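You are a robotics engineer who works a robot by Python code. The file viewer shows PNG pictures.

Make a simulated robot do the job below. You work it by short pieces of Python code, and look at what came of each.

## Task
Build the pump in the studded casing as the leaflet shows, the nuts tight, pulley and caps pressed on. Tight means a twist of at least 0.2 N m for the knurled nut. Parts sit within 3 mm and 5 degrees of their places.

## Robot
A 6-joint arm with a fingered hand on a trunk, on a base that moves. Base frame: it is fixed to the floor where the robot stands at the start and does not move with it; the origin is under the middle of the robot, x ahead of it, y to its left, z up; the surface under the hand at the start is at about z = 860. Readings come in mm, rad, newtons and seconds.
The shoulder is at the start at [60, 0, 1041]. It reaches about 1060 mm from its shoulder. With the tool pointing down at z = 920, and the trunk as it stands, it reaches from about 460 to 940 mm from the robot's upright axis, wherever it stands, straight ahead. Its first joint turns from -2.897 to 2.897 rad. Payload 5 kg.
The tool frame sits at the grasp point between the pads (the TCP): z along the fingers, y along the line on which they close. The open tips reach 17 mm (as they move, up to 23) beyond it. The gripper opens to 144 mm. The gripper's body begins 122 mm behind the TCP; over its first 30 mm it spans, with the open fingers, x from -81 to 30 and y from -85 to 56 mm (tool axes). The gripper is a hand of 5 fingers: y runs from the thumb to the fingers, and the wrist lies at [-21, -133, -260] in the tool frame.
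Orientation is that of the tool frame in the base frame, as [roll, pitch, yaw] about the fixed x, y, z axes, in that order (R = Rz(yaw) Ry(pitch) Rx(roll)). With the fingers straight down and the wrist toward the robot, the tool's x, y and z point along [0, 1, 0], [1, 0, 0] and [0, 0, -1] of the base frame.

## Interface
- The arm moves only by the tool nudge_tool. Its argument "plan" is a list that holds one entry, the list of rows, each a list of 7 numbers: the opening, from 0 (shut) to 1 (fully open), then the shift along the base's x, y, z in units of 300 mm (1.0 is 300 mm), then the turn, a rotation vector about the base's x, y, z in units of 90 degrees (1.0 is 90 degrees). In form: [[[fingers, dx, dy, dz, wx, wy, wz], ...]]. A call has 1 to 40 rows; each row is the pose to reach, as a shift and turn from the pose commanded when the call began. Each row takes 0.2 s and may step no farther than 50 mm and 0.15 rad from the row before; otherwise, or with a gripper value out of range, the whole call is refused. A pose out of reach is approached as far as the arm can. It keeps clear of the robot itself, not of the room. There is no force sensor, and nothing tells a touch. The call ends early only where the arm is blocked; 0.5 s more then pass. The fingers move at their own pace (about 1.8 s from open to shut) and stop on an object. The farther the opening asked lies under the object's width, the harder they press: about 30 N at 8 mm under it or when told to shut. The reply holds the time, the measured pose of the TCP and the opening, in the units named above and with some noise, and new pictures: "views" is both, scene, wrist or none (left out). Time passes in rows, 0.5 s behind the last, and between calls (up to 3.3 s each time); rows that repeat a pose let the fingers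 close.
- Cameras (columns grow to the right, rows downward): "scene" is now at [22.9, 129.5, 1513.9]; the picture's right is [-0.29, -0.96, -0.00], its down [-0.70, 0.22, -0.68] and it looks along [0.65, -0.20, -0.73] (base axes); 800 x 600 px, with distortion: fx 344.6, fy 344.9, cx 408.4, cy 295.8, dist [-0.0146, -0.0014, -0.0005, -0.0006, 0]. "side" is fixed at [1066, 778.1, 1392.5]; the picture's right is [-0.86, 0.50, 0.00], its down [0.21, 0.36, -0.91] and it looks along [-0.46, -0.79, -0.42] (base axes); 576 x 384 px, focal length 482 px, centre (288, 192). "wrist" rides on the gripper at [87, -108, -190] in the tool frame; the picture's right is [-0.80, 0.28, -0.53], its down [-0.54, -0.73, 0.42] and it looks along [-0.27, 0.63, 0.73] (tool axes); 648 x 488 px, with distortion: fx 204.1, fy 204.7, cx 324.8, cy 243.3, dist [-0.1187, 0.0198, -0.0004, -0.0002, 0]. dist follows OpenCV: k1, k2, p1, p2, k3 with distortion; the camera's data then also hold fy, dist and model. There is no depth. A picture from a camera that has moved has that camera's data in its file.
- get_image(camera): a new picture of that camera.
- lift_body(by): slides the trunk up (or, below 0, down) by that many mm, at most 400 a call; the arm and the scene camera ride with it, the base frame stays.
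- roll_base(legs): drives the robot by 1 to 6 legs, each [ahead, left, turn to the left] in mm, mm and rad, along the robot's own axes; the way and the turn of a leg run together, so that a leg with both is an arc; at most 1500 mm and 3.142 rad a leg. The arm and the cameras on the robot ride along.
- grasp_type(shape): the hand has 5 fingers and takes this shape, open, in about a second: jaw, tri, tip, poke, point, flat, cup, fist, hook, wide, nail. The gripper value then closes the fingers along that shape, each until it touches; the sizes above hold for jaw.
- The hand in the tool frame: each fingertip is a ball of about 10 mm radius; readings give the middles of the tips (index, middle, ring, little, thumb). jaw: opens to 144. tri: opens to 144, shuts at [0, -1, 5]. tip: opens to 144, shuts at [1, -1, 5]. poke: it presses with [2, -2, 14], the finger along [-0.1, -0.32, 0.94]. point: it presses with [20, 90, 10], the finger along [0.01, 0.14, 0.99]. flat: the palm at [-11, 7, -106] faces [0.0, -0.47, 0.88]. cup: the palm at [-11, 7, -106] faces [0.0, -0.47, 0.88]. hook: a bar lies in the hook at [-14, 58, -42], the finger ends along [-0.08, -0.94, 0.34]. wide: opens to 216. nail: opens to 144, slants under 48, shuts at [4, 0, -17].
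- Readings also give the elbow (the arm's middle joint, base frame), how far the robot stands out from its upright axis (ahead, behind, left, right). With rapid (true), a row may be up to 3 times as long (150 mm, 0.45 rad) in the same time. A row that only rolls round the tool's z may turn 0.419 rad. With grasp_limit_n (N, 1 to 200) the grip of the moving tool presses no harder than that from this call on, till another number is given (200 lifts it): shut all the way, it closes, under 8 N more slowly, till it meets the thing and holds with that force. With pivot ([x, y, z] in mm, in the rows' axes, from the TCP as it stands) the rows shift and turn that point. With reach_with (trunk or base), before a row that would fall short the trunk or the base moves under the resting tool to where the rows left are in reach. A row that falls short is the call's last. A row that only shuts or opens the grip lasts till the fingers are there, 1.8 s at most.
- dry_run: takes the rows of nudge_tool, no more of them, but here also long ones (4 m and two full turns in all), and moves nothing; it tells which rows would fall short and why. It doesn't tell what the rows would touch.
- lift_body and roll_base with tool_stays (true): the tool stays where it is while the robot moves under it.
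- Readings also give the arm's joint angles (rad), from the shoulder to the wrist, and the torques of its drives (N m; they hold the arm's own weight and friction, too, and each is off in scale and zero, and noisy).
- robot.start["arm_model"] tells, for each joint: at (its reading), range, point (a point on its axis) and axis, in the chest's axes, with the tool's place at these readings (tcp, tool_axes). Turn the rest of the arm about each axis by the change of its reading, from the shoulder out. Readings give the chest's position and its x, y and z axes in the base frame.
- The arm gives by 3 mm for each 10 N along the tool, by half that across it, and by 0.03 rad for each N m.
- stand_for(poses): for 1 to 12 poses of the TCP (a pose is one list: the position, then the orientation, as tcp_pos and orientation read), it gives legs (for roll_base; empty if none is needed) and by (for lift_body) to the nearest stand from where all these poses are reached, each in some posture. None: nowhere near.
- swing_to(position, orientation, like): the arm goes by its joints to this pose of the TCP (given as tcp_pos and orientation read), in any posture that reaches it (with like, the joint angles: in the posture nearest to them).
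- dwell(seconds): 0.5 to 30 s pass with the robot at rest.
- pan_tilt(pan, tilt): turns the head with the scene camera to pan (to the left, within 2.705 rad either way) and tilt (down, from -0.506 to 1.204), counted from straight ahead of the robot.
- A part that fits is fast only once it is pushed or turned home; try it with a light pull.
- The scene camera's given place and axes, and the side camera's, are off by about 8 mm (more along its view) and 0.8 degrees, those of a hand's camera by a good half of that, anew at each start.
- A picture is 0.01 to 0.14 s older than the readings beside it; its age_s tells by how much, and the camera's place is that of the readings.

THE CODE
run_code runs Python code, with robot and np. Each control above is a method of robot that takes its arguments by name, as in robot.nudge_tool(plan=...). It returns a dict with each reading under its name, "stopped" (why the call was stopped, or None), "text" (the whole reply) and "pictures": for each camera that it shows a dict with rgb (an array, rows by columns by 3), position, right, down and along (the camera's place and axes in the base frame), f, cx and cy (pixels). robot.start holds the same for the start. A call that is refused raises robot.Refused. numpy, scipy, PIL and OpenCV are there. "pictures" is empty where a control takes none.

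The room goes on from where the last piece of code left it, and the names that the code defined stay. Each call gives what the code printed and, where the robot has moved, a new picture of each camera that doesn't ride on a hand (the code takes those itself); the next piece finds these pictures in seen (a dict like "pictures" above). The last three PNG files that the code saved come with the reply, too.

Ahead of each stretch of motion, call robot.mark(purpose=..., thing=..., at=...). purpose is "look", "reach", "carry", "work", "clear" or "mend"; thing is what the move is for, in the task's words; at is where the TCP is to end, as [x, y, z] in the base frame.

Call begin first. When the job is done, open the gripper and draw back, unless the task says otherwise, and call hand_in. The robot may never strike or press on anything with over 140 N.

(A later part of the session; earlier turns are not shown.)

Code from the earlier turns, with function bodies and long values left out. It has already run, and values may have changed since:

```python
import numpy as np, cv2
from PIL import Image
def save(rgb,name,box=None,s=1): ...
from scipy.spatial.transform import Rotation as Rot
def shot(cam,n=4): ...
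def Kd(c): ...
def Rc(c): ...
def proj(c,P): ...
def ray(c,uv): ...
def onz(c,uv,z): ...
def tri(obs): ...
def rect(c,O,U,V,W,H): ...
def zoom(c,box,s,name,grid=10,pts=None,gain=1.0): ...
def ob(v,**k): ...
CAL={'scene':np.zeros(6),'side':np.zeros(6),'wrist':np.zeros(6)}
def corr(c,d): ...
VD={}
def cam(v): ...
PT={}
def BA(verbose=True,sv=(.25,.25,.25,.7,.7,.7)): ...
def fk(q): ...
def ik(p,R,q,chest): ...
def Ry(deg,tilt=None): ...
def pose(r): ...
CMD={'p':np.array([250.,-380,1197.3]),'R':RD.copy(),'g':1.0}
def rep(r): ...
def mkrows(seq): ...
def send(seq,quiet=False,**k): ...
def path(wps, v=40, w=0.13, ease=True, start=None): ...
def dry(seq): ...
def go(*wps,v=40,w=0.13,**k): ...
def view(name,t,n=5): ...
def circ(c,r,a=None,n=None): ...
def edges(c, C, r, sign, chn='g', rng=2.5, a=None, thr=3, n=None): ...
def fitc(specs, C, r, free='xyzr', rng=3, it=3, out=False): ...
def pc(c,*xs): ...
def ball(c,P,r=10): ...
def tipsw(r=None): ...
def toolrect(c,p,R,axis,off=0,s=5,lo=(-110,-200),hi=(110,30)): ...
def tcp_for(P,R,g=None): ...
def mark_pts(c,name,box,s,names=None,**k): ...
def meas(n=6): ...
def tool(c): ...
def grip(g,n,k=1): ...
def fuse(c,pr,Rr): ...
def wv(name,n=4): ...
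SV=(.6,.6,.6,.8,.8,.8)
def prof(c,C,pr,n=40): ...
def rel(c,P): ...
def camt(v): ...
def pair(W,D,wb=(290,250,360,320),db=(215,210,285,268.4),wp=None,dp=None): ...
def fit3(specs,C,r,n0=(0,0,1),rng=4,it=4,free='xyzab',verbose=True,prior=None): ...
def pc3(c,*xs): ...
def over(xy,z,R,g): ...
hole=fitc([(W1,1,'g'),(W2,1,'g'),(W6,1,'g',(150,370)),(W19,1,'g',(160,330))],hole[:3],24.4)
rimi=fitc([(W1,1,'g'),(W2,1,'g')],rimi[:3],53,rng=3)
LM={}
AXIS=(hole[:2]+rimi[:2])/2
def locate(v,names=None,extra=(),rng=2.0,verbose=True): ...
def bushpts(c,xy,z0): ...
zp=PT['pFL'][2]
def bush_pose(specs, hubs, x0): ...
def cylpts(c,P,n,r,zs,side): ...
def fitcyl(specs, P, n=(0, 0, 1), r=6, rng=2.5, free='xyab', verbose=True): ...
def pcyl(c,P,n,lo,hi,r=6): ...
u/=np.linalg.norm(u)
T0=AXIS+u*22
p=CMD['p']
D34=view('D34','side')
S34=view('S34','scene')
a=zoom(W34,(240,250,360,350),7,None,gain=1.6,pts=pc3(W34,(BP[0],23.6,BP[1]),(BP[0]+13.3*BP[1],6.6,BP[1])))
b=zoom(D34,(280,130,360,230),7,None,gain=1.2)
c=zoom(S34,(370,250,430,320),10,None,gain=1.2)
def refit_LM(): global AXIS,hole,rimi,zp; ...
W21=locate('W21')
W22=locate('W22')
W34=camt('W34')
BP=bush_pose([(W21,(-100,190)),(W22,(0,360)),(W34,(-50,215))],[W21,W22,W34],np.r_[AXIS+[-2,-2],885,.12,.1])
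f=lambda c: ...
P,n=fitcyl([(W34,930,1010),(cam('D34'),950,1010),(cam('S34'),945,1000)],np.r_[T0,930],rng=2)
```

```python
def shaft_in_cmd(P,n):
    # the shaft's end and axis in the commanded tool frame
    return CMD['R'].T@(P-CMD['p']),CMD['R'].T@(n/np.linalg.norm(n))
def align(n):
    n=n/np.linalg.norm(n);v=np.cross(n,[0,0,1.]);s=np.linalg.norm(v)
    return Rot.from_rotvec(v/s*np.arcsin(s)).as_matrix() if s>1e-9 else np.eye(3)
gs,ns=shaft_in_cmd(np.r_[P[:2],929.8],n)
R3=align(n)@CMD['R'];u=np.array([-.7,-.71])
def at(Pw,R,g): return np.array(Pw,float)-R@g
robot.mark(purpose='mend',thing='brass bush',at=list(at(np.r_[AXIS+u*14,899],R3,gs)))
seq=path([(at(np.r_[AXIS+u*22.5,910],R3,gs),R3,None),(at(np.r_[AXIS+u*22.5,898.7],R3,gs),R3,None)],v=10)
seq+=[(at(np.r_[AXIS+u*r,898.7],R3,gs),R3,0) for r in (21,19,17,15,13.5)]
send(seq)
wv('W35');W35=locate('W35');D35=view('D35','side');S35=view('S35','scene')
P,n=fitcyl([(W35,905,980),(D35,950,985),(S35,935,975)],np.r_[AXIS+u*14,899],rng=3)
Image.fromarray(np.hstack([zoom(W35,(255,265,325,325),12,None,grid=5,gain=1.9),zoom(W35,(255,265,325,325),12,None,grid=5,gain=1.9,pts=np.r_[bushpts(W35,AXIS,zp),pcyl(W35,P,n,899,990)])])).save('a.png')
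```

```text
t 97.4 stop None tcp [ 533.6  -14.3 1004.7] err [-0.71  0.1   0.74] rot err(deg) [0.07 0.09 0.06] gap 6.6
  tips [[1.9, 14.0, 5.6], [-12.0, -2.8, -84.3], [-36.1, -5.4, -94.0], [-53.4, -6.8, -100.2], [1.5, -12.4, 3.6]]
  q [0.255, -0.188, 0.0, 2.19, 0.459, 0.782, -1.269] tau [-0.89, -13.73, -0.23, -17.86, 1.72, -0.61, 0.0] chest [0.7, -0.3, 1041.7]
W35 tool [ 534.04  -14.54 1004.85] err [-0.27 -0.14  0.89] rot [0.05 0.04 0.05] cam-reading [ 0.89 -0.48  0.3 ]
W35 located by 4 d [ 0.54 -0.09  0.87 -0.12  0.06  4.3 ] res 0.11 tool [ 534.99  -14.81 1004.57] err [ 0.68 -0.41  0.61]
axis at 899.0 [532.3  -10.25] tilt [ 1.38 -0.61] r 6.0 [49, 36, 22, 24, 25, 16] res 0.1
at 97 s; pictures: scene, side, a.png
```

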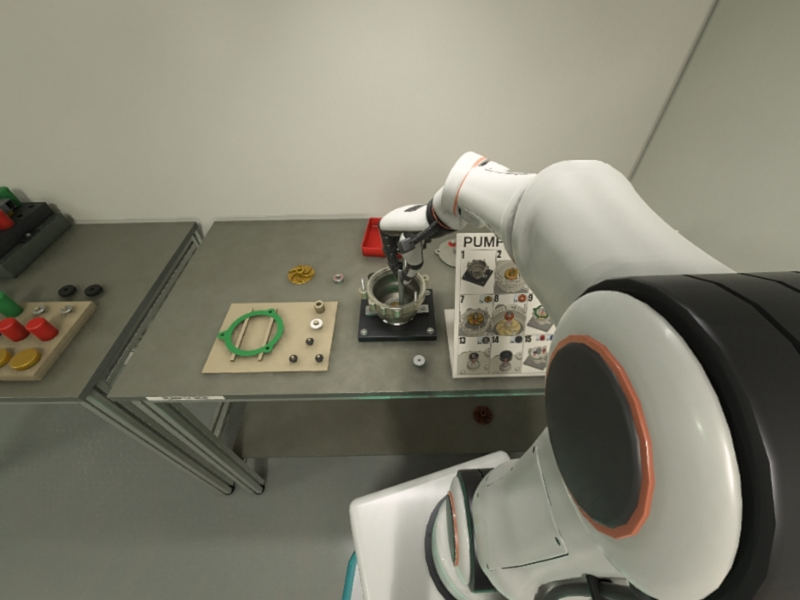

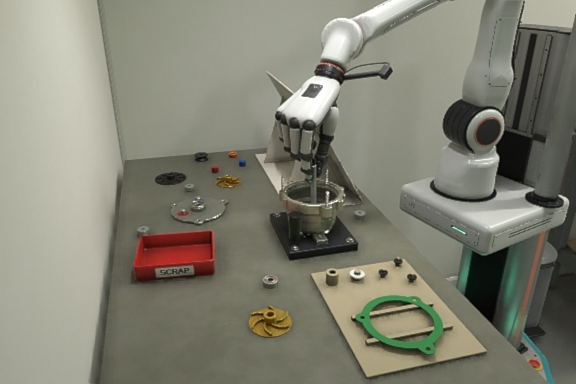

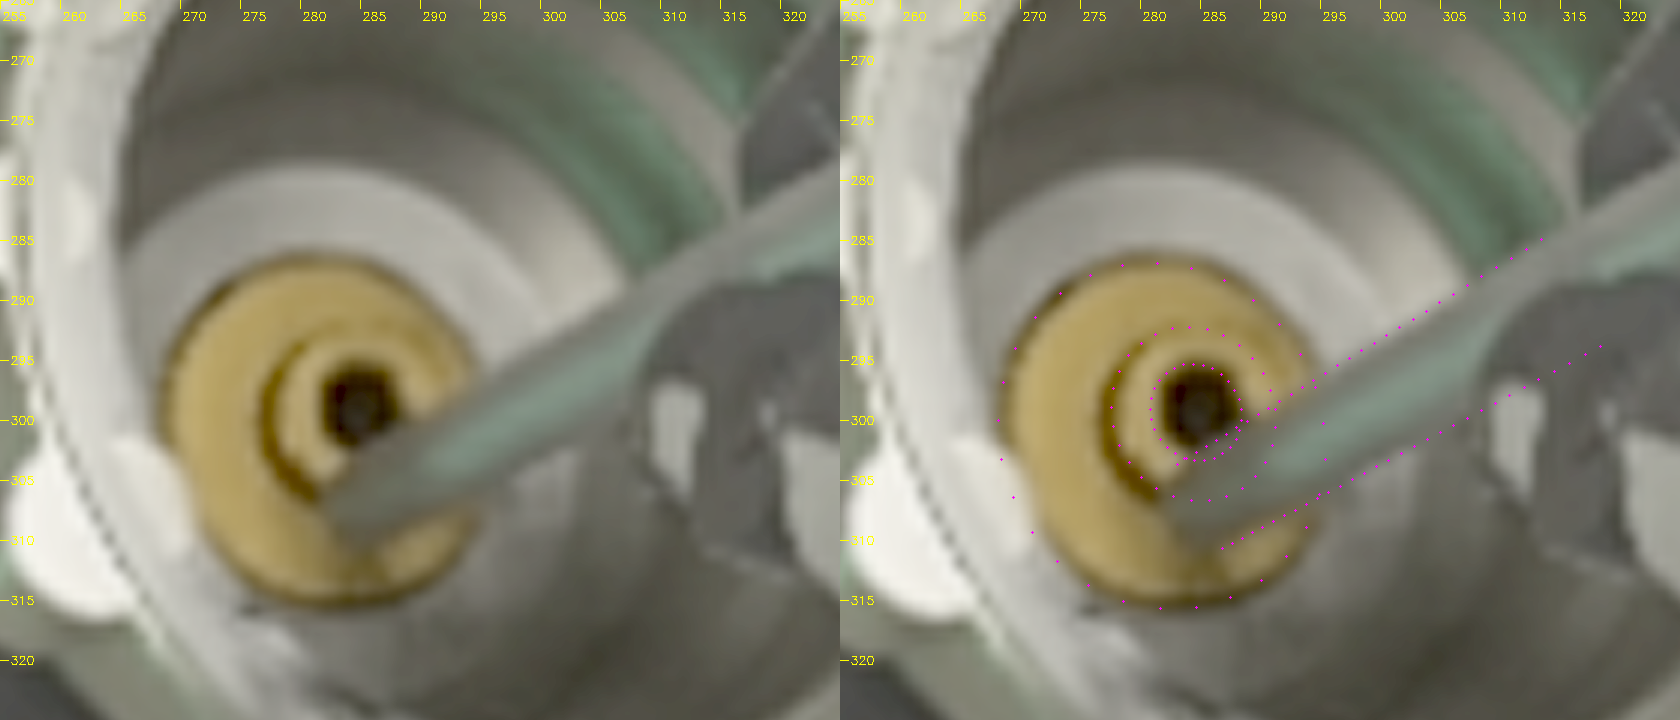

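```python
W35=locate('W35',['wFL','wFR','nut1','bear'])
bore=fitc([(W35,1,'g',(-50,170))],np.r_[AXIS,894.5],6.3,'xy',rng=2)
fl_=fitc([(W35,-1,'y',(-50,220))],np.r_[AXIS,884.3],23,'xyr',rng=2)
D35=cam('D35');S35=cam('S35')
P,n=fitcyl([(W35,905,980),(D35,950,985),(S35,935,975)],P,n,rng=2)
print(onz(W35,(284.8,307),899.3))
Pb=np.r_[(P[:2]+onz(W35,(284.8,307),899.3)[:2])/2,899.3]
gs,ns=shaft_in_cmd(Pb,n);R4=align(n*[.6,.6,1])@CMD['R']
BORE=(bore[:2]+fl_[:2])/2
robot.mark(purpose='carry',thing='shaft',at=list(at(np.r_[BORE,878],R4,gs)))
send([(at(np.r_[(BORE+Pb[:2])/2,899.5],R4,gs),R4,0),(at(np.r_[BORE,898.5],R4,gs),R4,0),(at(np.r_[BORE,897],R4,gs),R4,0)])
wv('W36');W36=locate('W36',['wFL','wFR','nut1','bear']);D36=view('D36','side');S36=view('S36','scene')
P,n=fitcyl([(W36,903,980),(D36,945,985),(S36,935,975)],np.r_[BORE,897],rng=2.5);print(P[:2]-BORE)
Image.fromarray(np.hstack([zoom(W36,(262,280,312,325),16,None,grid=5,gain=1.9),zoom(W36,(262,280,312,325),16,None,grid=5,gain=1.9,pts=np.r_[bushpts(W36,BORE,zp),pcyl(W36,P,n,897,990)])])).save('b.png')
```

```text
W35 located by 4 d [ 0.54 -0.09  0.87 -0.12  0.06  4.3 ] res 0.11 tool [ 534.99  -14.81 1004.57] err [ 0.68 -0.41  0.61]
circle [543.9   -1.53 894.5    6.3 ] n [55] res 0.1
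circle [543.72  -2.15 884.3   22.85] n [62] res 0.1
axis at 899.0 [532.36 -10.26] tilt [ 1.34 -0.62] r 6.0 [49, 36, 22, 24, 25, 16] res 0.1
[532.2   -9.91 899.3 ]
t 98.2 stop None tcp [ 546.2   -5.6 1003.6] err [ 1.82 -0.11  1.9 ] rot err(deg) [ 0.06 -0.    0.06] gap 6.9
  tips [[1.9, 14.0, 5.6], [-12.0, -2.8, -84.3], [-36.1, -5.4, -94.0], [-53.4, -6.8, -100.2], [1.5, -12.4, 3.6]]
  q [0.22, -0.171, 0.0, 2.182, 0.471, 0.737, -1.239] tau [0.11, -15.07, -0.1, -17.13, 1.62, -0.77, 0.02] chest [0.9, -0.3, 1041.6]
W36 tool [ 546.17   -6.2  1003.14] err [ 1.79 -0.71  1.43] rot [ 0.07 -0.03  0.06] cam-reading [-0.06 -1.2  -0.92]
W36 located by 4 d [-1.2  -0.74  0.4  -0.13 -0.07  1.68] res 0.1 tool [ 546.14   -4.86 1002.55] err [1.76 0.63 0.84]
axis at 897.0 [544.46  -1.93] tilt [1.33 0.23] r 6.0 [50, 36, 20, 27, 20, 18] res 0.11
[ 0.65 -0.09]
at 98 s; pictures: scene, side, b.png
```

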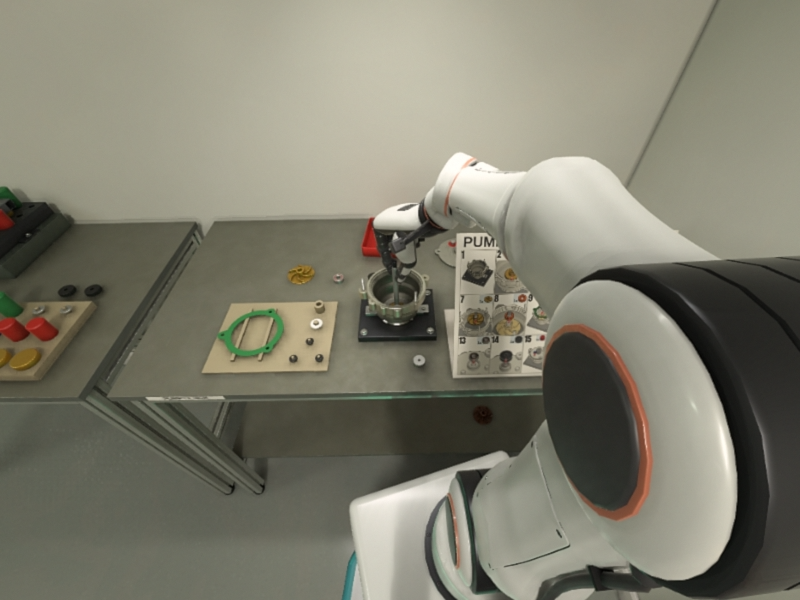

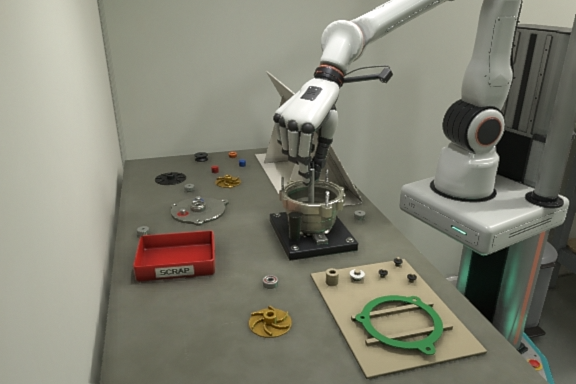

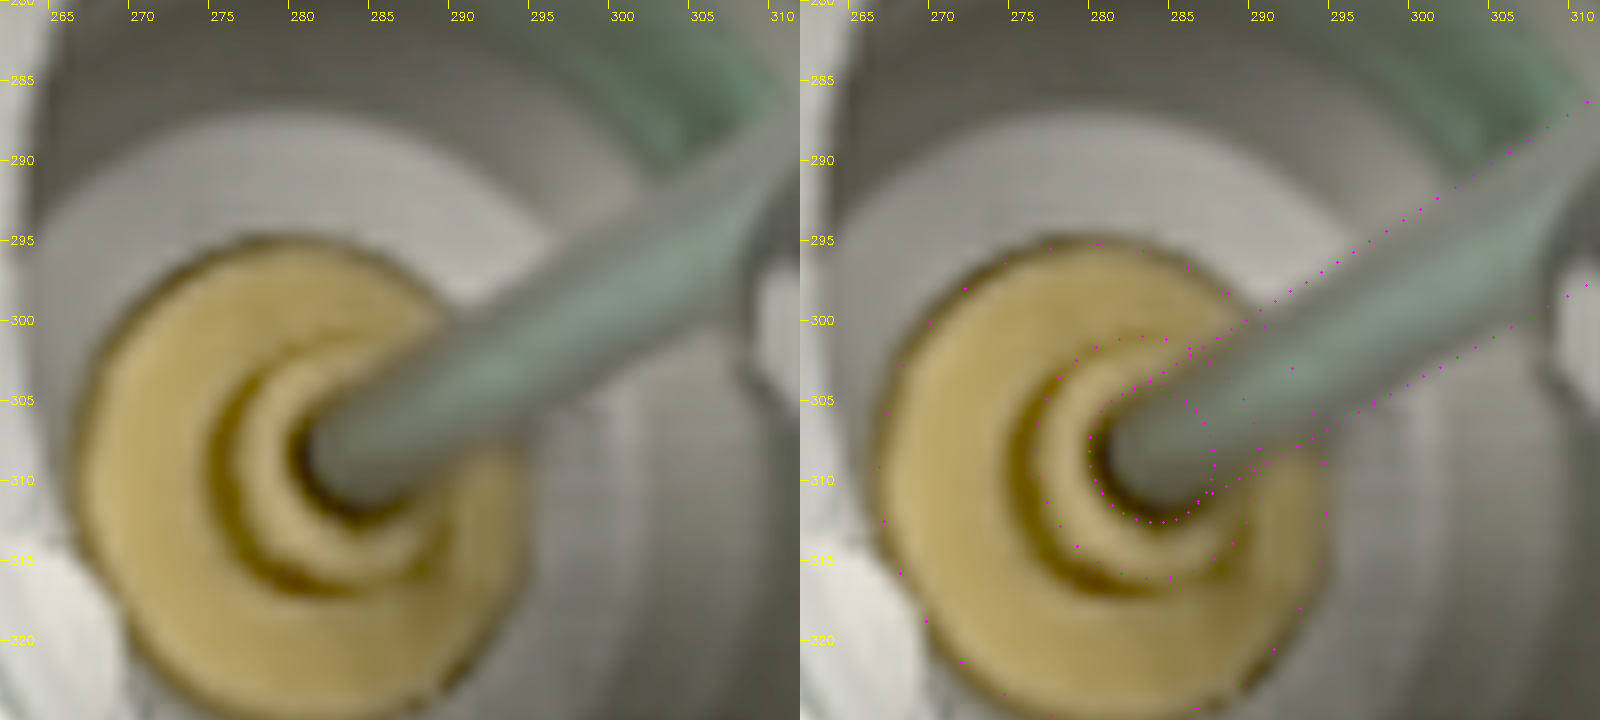

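```python
p=CMD['p'].copy()
send([(p+[-.6,0,-3],R4,0),(p+[-.8,0,-7],R4,0),(p+[-1.5,0,-13],R4,0),(p+[-2.3,0,-19],R4,0),(p+[-2.6,0,-22.5],R4,0)])
wv('W37');W37=locate('W37',['wFL','wFR','nut1','bear']);D37=view('D37','side');S37=view('S37','scene')
P,n=fitcyl([(W37,903,960),(D37,945,965),(S37,935,965)],np.r_[BORE,895],rng=2.5);print(P[:2]-BORE)
Image.fromarray(np.hstack([zoom(W37,(262,260,352,330),10,None,grid=5,gain=1.9,pts=np.r_[bushpts(W37,BORE,zp),pcyl(W37,P,n,897,1018)]),zoom(D37,(290,140,340,210),10,None,gain=1.4,pts=np.r_[pcyl(D37,P,n,950,1018),pc(D37,np.r_[BORE,1018,5])])])).save('a.png')
```

```text
t 99.7 stop None tcp [542.4  -5.4 986. ] err [0.62 0.09 6.8 ] rot err(deg) [ 0.1  -0.42 -0.05] gap 7.5
  tips [[1.9, 14.0, 5.6], [-12.0, -2.8, -84.3], [-36.1, -5.4, -94.0], [-53.4, -6.8, -100.2], [1.5, -12.4, 3.6]]
  q [0.225, -0.162, 0.0, 2.224, 0.541, 0.688, -1.295] tau [0.26, -9.99, 0.15, -11.96, 0.56, -0.38, -0.15] chest [0.3, -0.3, 1041.8]
W37 tool [542.35  -5.98 985.64] err [ 0.57 -0.49  6.44] rot [ 0.1  -0.44 -0.03] cam-reading [-0.11 -1.16 -0.71]
W37 located by 4 d [-0.38 -0.45  0.54  0.2  -0.    1.46] res 0.1 tool [542.74  -5.39 985.27] err [0.96 0.1  6.07]
axis at 895.0 [543.7   -2.05] tilt [-0.78 -0.19] r 6.0 [37, 26, 7, 14, 18, 12] res 0.1
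[-0.11 -0.21]
at 100 s; pictures: scene, side, a.png
```

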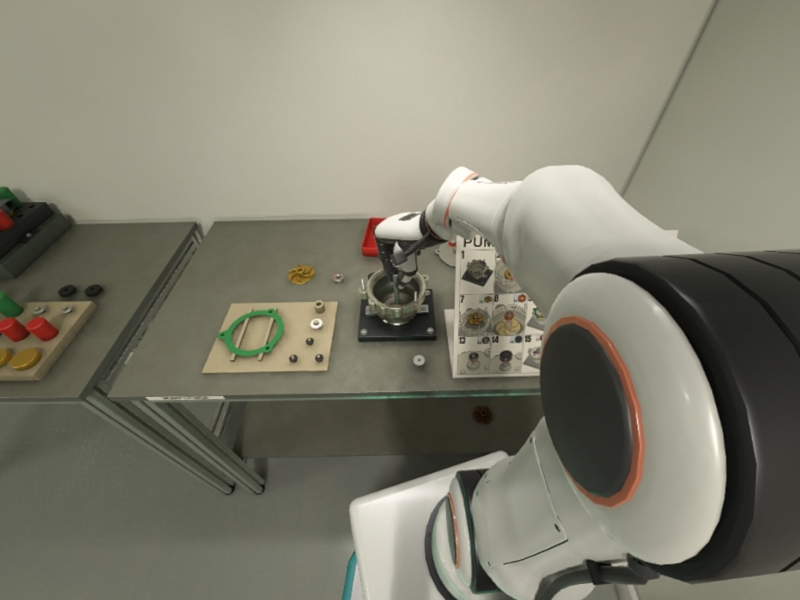

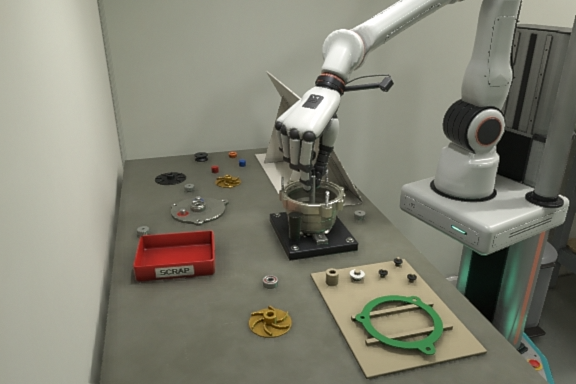

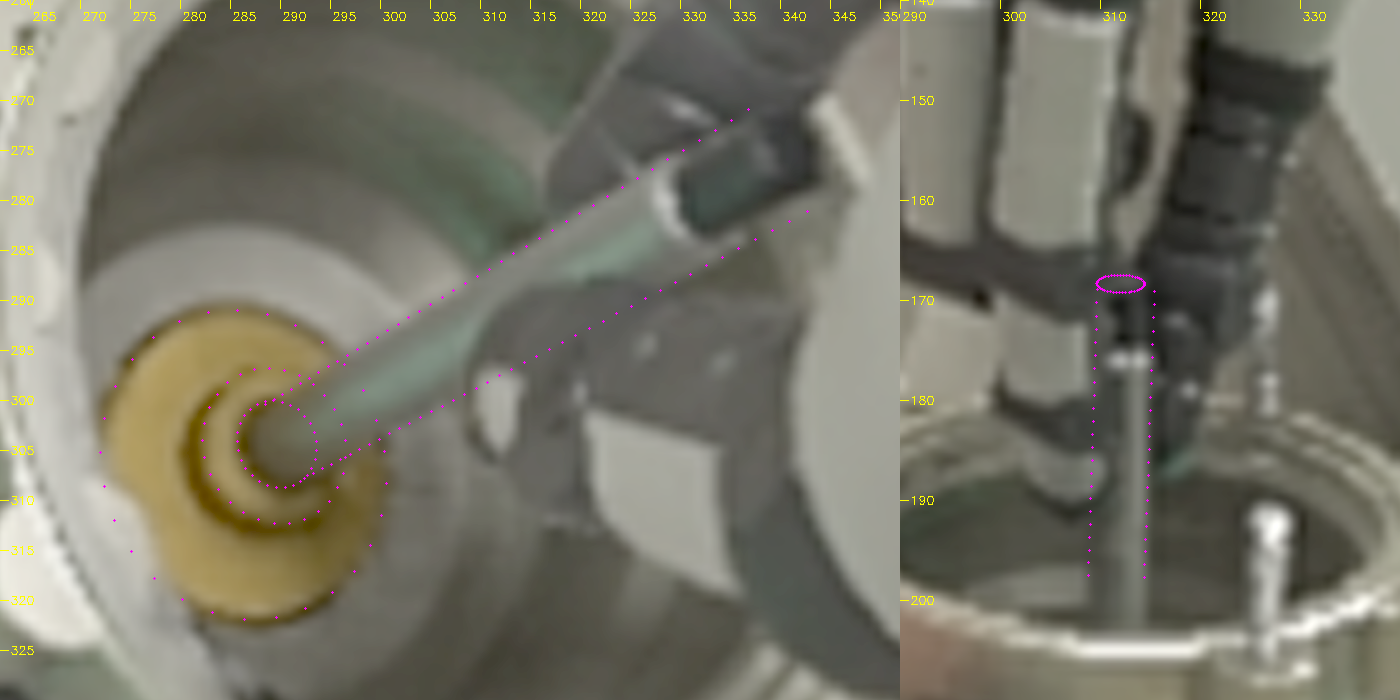

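```python
robot.mark(purpose='clear',thing='shaft',at=[543,-3,1050])
p=CMD['p'].copy()
send([(p+[.5,0,4],R4,0.0),(p+[.8,0,5.5],R4,.1),(p+[.8,1,6],R4,.22)]+path([((543.5,-3,1020),None,.28),((545,10,1052),Ry(20),.28)],v=25,start=(p+[.8,1,6],R4,.22)))
wv('W38');W38=locate('W38',['wFL','wFR','nut1','bear']);D38=view('D38','side');S38=view('S38','scene')
P,n=fitcyl([(W38,903,1000),(D38,945,1000),(S38,935,985)],np.r_[BORE,895],rng=2.5);print(P[:2]-BORE,P+n*123)
W1,W2,W34,D0c,S0c=[cam(v) for v in ['W1','W2','W34','D0','S0']]
ww=fitc([(c,-1,'g') for c in (W1,W2,W34,W38,D0c,S0c)],PT['wpeg']-[0,0,4],14.5,rng=2.5)
BW=[fitc([(c,1,'g') for c in (W1,W34,W38,S0c)],PT[k]-[0,0,5],9,rng=2.5) for k in ('p1','p2','p3')]
print([PT[k] for k in ('wpeg','p1','p2','p3','bFR')])
Image.fromarray(np.vstack([zoom(D0c,(340,250,425,290),18,None,gain=1.2,pts=pc(D0c,ww,*BW)),zoom(W34,(148,192,233,242),18,None,gain=1.2,pts=pc(W34,ww,*BW))])).save('b.png')
```

```text
t 101.8 stop None tcp [ 545.9    9.9 1053.4] err [ 0.9 -0.1  1.4] rot err(deg) [0.04 0.23 0.01] gap 42.6
  tips [[-0.3, 31.7, 5.3], [-11.4, -5.7, -67.4], [-35.5, -10.7, -79.5], [-52.0, -12.1, -88.0], [0.0, -31.4, 4.2]]
  q [0.148, -0.201, 0.0, 2.063, 0.206, 0.867, -0.967] tau [0.1, -14.39, -0.17, -17.31, 1.24, -1.18, -0.03] chest [0.7, -0.2, 1041.6]
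W38 tool [ 545.64    9.93 1053.51] err [ 0.64 -0.07  1.51] rot [-0.05  0.27 -0.07] cam-reading [-0.52  0.07  0.23]
W38 located by 4 d [-0.47 -0.03  0.29  0.13  0.1   1.26] res 0.11 tool [ 545.59   10.25 1053.07] err [0.59 0.25 1.07]
axis at 895.0 [542.1   -2.01] tilt [ 0.34 -0.14] r 6.0 [64, 56, 37, 33, 30, 25] res 0.1
[-1.71 -0.17] [ 542.84   -2.32 1018.  ]
circle [565.32 189.68 875.76  13.95] n [90, 90, 90, 90, 90, 90] res 0.1
circle [483.28 248.98 874.54   9.28] n [90, 90, 90, 90] res 0.2
circle [519.25 210.06 873.74   9.28] n [90, 90, 90, 87] res 0.2
circle [468.04 194.81 874.75   9.28] n [90, 90, 90, 90] res 0.2
[array([565.19, 189.69, 880.7 ]), array([482.98, 249.5 , 879.95]), array([519.19, 210.79, 879.15]), array([467.81, 194.87, 881.84]), array([439.11, 183.27, 863.22])]
at 102 s; pictures: scene, side, b.png
```

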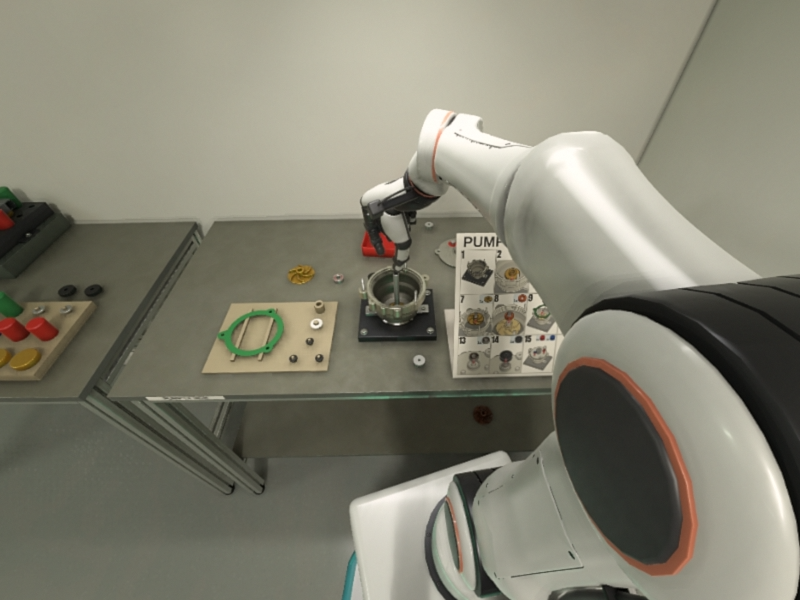

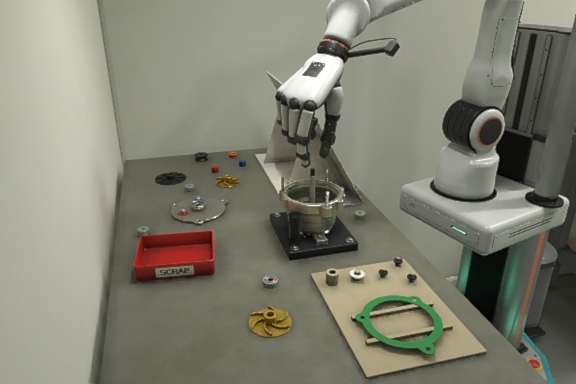

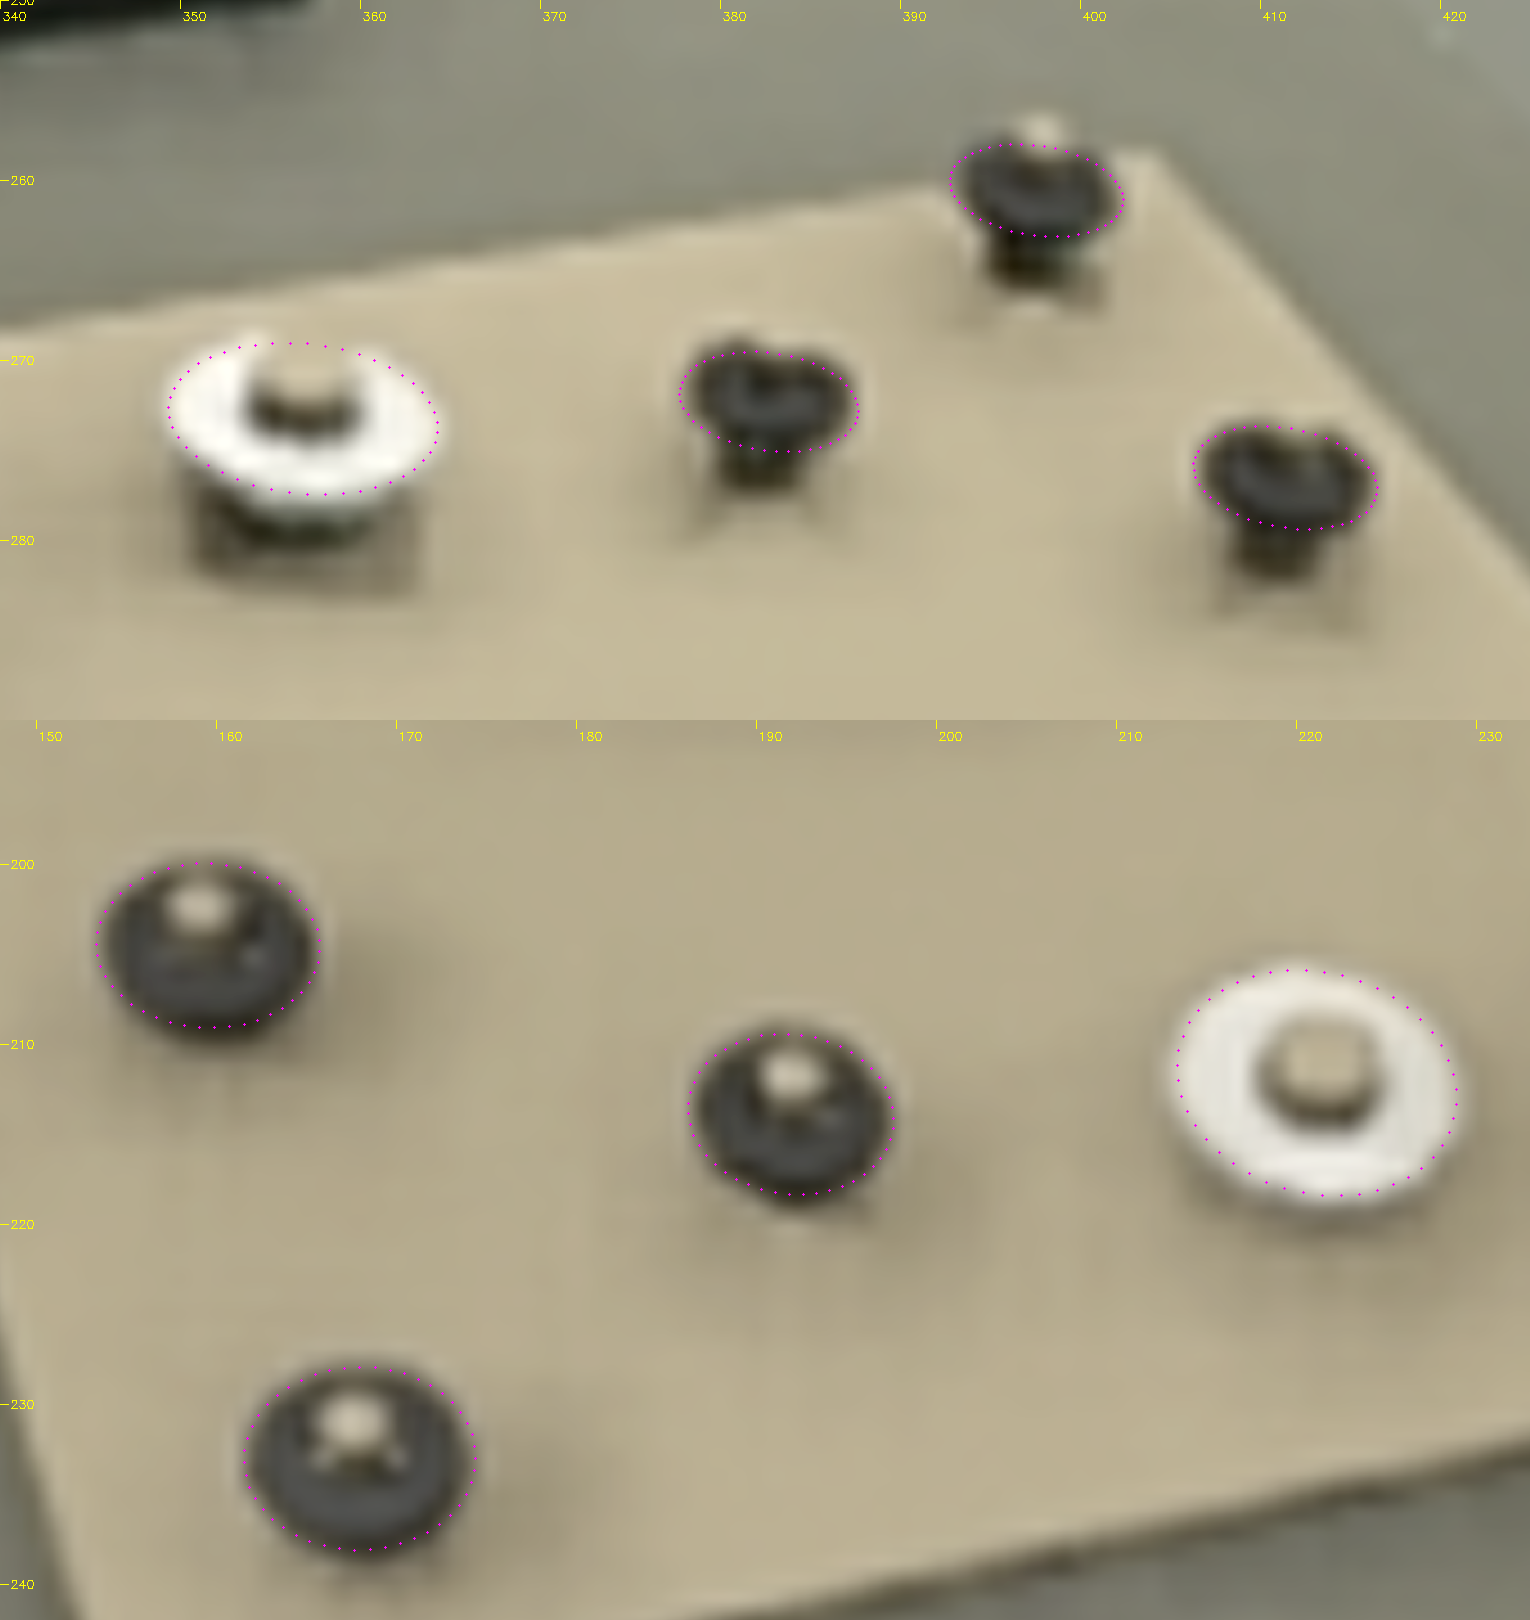

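```python
R5=Ry(20);gp=np.array([0.7,0,0])
robot.mark(purpose='reach',thing='white washer',at=[565,189,880])
go((over(ww[:2]-[5,45],1020,R5,gp),R5,.28),(over(ww,950,R5,gp),None,.27),(over(ww,895,R5,gp),None,.26),v=38)
wv('W39');W39=cam('W39');D39=view('D39','side')
x=fitc([(W39,-1,'g',(-20,160))],ww[:3],ww[3],'xy',rng=3);print(rel(W39,x))
Image.fromarray(pair(W39,D39,(280,250,360,330),(320,235,390,295),pc(W39,x))).save('a.png')
```

```text
t 104.3 stop None tcp [566.3 187.4 895.1] err [ 0.75 -1.63  0.1 ] rot err(deg) [0.04 0.23 0.01] gap 39.9
  tips [[0.8, 28.6, 4.2], [-11.9, -4.6, -67.1], [-34.7, -9.8, -79.9], [-52.0, -12.1, -88.0], [-0.5, -30.1, 4.0]]
  q [-0.304, 0.08, 0.0, 2.187, 0.052, 0.271, -0.222] tau [0.24, -18.65, 0.06, -16.01, 0.23, -2.06, -0.02] chest [0.9, 0.2, 1041.7]
W39 tool [566.12 187.24 895.26] err [ 0.57 -1.78  0.26] rot [-0.04  0.2  -0.  ] cam-reading [-0.36 -0.32  0.31]
circle [565.04 188.58 875.76  13.95] n [45] res 0.2
[ 1.62 -0.49 19.5 ]
at 104 s; pictures: scene, side, a.png
```

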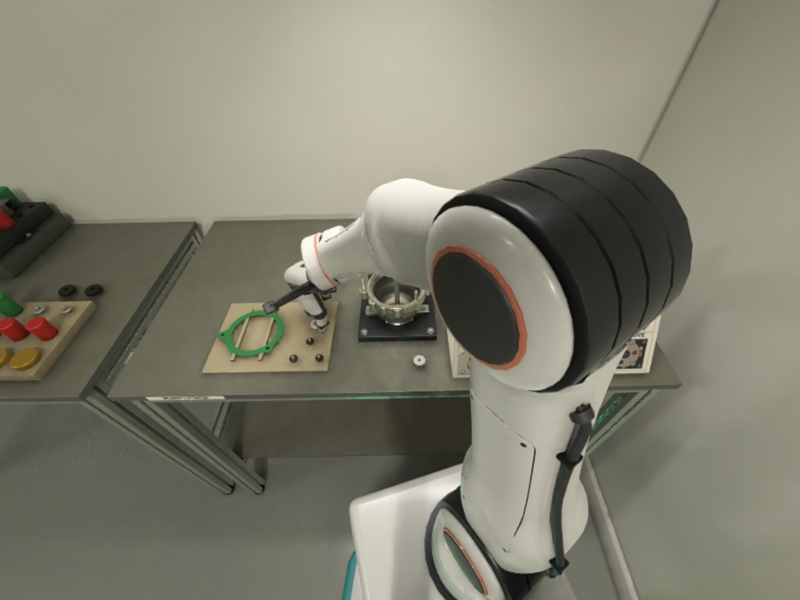

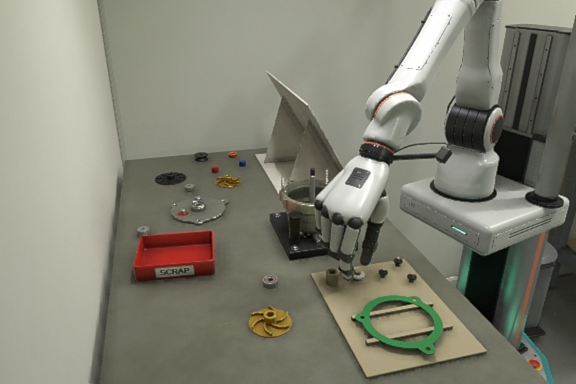

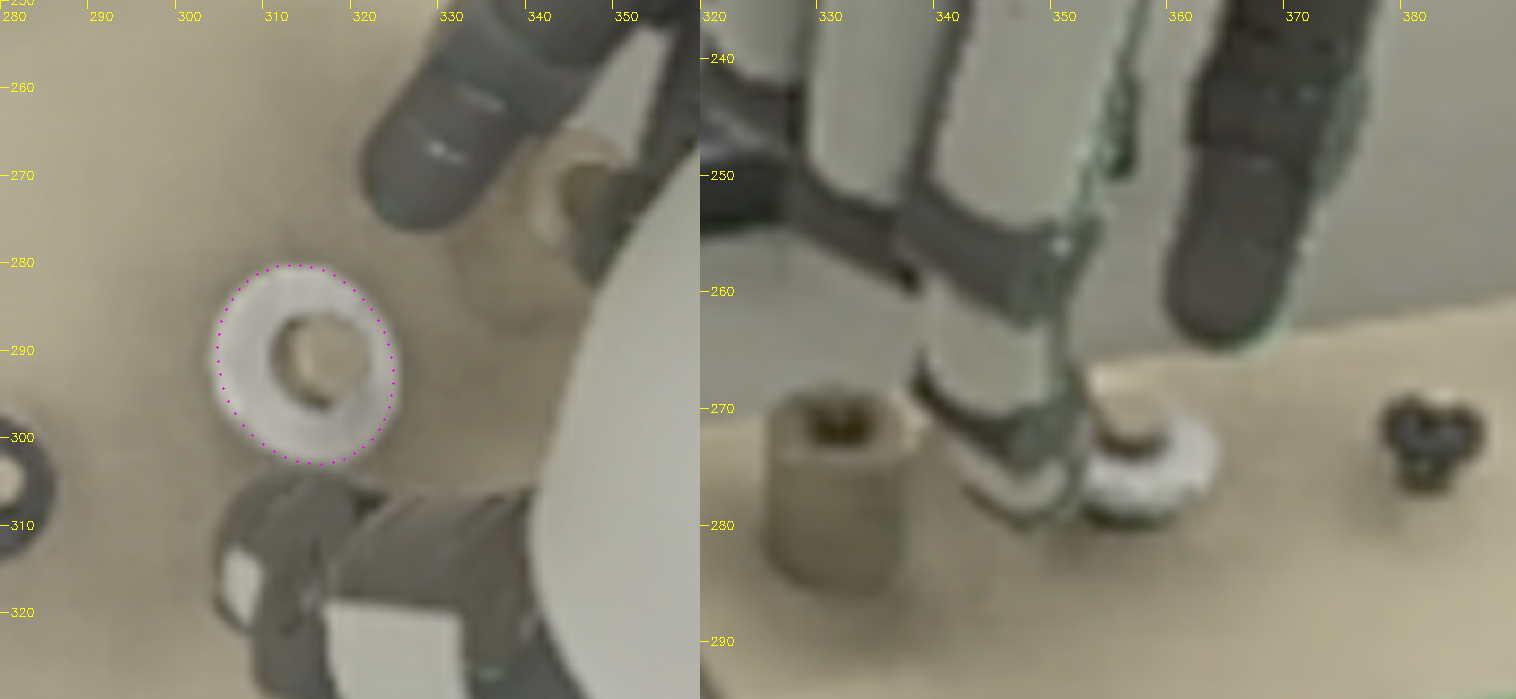

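```python
p0=CMD['p']+R5@np.array([0.7,-1,0]);p0[2]=879.7
go((p0,R5,.24),v=8)
grip(0,8,2)
wv('W40');W40=cam('W40')
robot.mark(purpose='carry',thing='white washer',at=[543,-2,992])
send([(p0+[0,0,3],R5,0),(p0+[0,0,9],R5,0),(p0+[0,0,17],R5,0),(p0+[0,0,24],R5,0)])
wv('W41');W41=cam('W41');D41=view('D41','side')
Image.fromarray(np.hstack([zoom(W40,(295,260,345,320),700/60,None,gain=1.6)[:699],pair(W41,D41,(295,260,345,320),(335,240,380,290))])).save('b.png')
```

```text
t 105.6 stop None tcp [565.  188.3 882.9] err [ 0.62 -1.04  3.2 ] rot err(deg) [ 0.09 -0.07  0.01] gap 32.1
  tips [[0.3, 26.0, 5.4], [-11.7, -6.2, -67.7], [-34.7, -9.8, -79.9], [-52.0, -12.1, -88.0], [1.0, -26.6, 4.4]]
  q [-0.307, 0.103, 0.0, 2.199, 0.075, 0.225, -0.218] tau [-0.43, -15.38, 0.02, -11.58, -0.11, -1.2, -0.19] chest [0.6, 0.1, 1041.8]
t 106.5 stop None tcp [568.7 191.1 884.7] err [4.32 1.76 5.  ] rot err(deg) [ 0.17 -0.46  0.01] gap 21.0
  tips [[0.8, 21.9, 7.2], [-11.9, -5.3, -67.2], [-34.7, -9.8, -79.9], [-52.0, -12.1, -88.0], [0.4, -25.1, 4.2]]
  q [-0.307, 0.101, 0.0, 2.201, 0.082, 0.216, -0.22] tau [-0.62, -14.34, -0.13, -9.63, -0.03, -0.37, -0.14] chest [0.8, 0.1, 1041.7]
W40 tool [567.77 190.26 884.53] err [3.4  0.92 4.83] rot [ 0.16 -0.44 -0.02] cam-reading [-1.86 -1.68 -0.34]
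t 107.8 stop None tcp [565.6 188.4 903.4] err [ 1.22 -0.94 -0.3 ] rot err(deg) [-0.16  0.28  0.01] gap 12.4
  tips [[2.8, 6.4, 4.2], [-11.9, -3.5, -79.2], [-36.3, -7.5, -89.7], [-52.3, -8.6, -96.6], [1.0, -16.4, 1.4]]
  q [-0.309, 0.066, 0.0, 2.182, 0.024, 0.293, -0.202] tau [-0.54, -18.09, 0.29, -16.02, 0.28, -1.92, -0.03] chest [0.9, 0.2, 1041.6]
W41 tool [564.19 189.03 903.18] err [-0.18 -0.31 -0.52] rot [-0.13  0.23  0.  ] cam-reading [-2.81  1.26 -0.44]
at 108 s; pictures: scene, side, b.png
```

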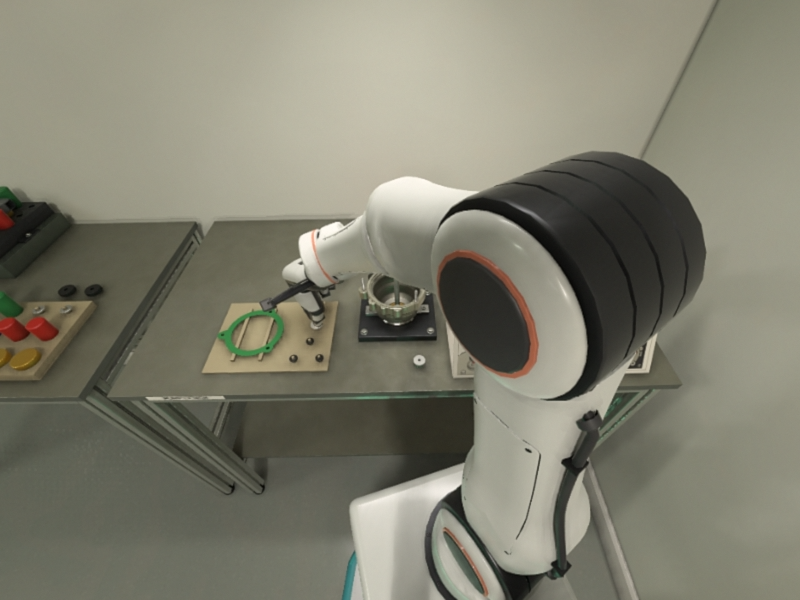

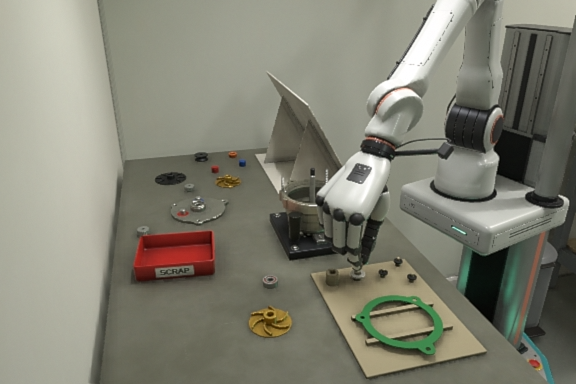

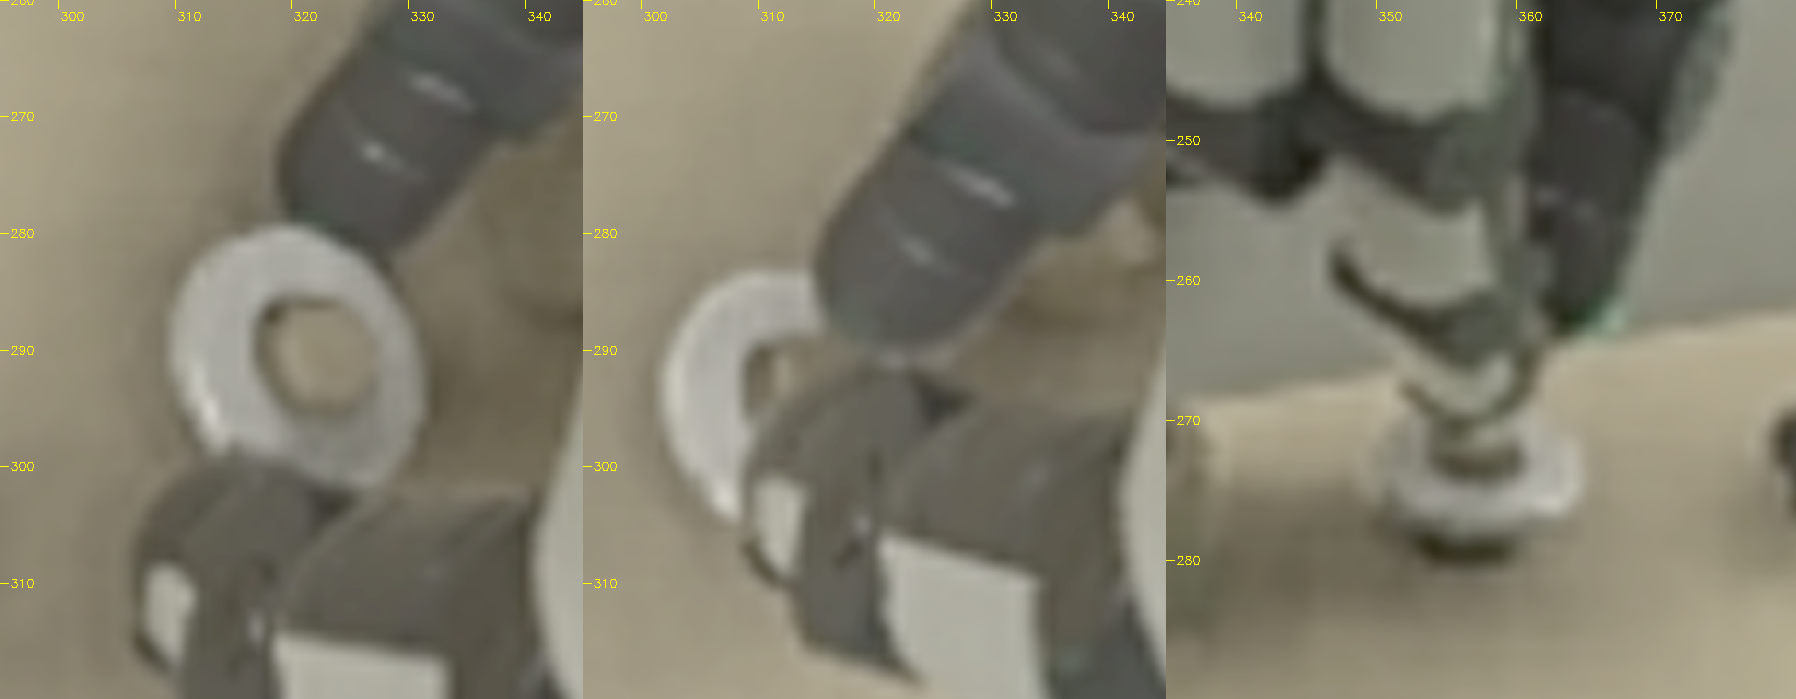

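```python
robot.mark(purpose='mend',thing='white washer',at=[567,185,867])
robot.grasp_type(shape='nail');CMD['g']=1.0
gn=np.array([4.4,-0.8,0])
go((over(ww,900,R5,gn),R5,.4),(over(ww,890,R5,gn),R5,.23),(over(ww,880,R5,gn),R5,.23),v=8)
wv('W42');W42=cam('W42');D42=view('D42','side')
x=fitc([(W42,-1,'g',(-20,160))],ww[:3],ww[3],'xy',rng=3);print(rel(W42,x))
Image.fromarray(pair(W42,D42,(280,245,360,325),(320,235,390,295),pc(W42,x))).save('a.png')
```

```text
t 111.8 stop None tcp [566.7 186.3 880.9] err [-0.87  0.48  0.9 ] rot err(deg) [-0.12  0.17 -0.05] gap 37.0
  tips [[3.4, 27.0, -16.3], [-12.5, -5.1, -68.0], [-36.1, -10.1, -79.0], [-50.6, -11.8, -88.2], [1.5, -33.6, -16.0]]
  q [-0.297, 0.108, 0.0, 2.197, 0.105, 0.227, -0.257] tau [0.14, -18.49, 0.38, -15.14, 0.18, -2.02, -0.02] chest [0.9, 0.2, 1041.7]
W42 tool [567.32 185.65 880.6 ] err [-0.25 -0.17  0.6 ] rot [-0.09  0.14 -0.02] cam-reading [ 1.24 -1.29 -0.61]
circle [562.98 189.37 875.76  13.95] n [45] res 0.21
[ 4.97 -2.8   4.85]
at 112 s; pictures: scene, side, a.png
```

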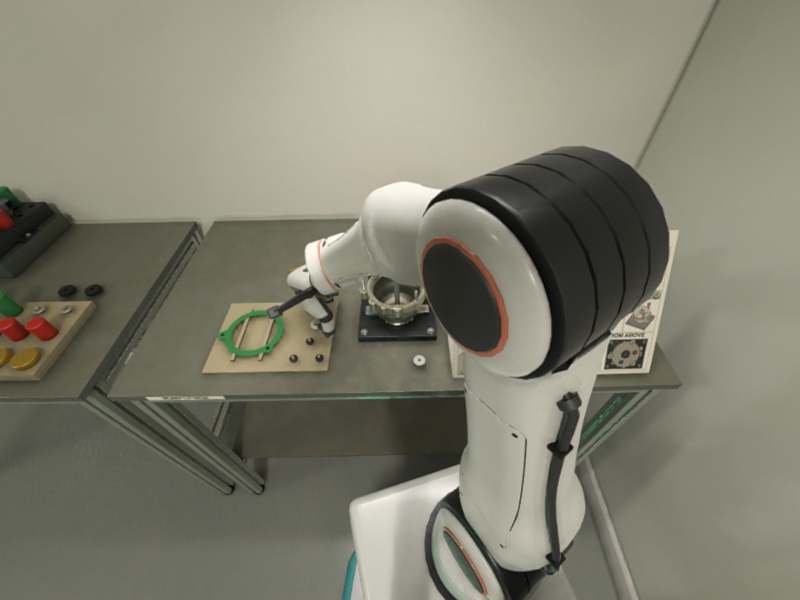

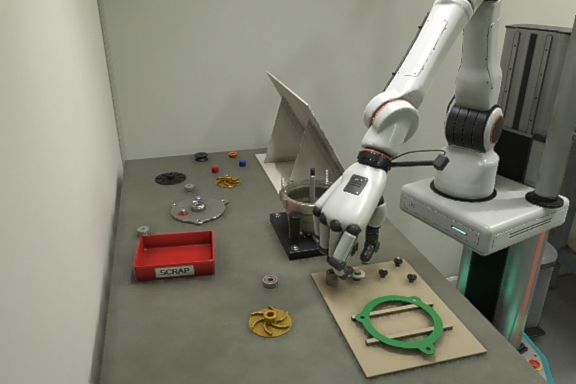

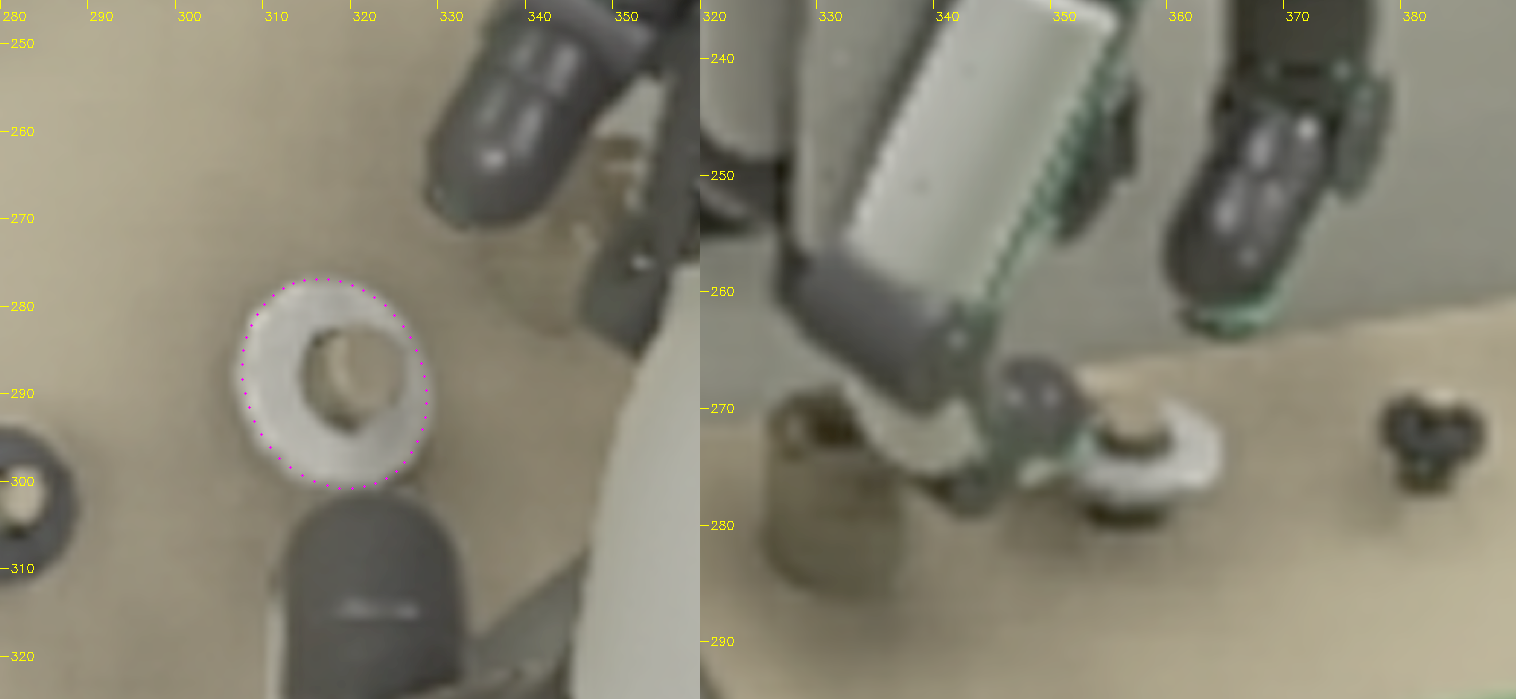

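```python
p0=CMD['p']+R5@np.array([0.5,-1.3,0]);p0[2]=866.5
go((p0,R5,.23),v=8,quiet=True)
grip(0,8,2)
wv('W43');W43=cam('W43');D43=view('D43','side')
Image.fromarray(pair(W43,D43,(300,255,350,315),(335,245,380,290))).save('b.png')
```

```text
t 114.5 stop None tcp [566.6 184.4 867.7] err [ 0.42 -1.45  1.2 ] rot err(deg) [-0.12  0.17 -0.05] gap 17.9
  tips [[4.4, 17.9, -15.3], [-12.3, -5.6, -74.1], [-35.1, -10.1, -84.3], [-50.7, -10.9, -93.4], [3.3, -23.3, -18.4]]
  q [-0.297, 0.131, 0.0, 2.208, 0.147, 0.188, -0.279] tau [-0.55, -18.83, 0.0, -14.0, 0.21, -1.73, 0.01] chest [1.0, 0.2, 1041.7]
W43 tool [566.62 185.19 868.25] err [ 0.45 -0.66  1.75] rot [-0.07  0.13  0.01] cam-reading [0.05 1.57 1.11]
at 115 s; pictures: scene, side, b.png
```

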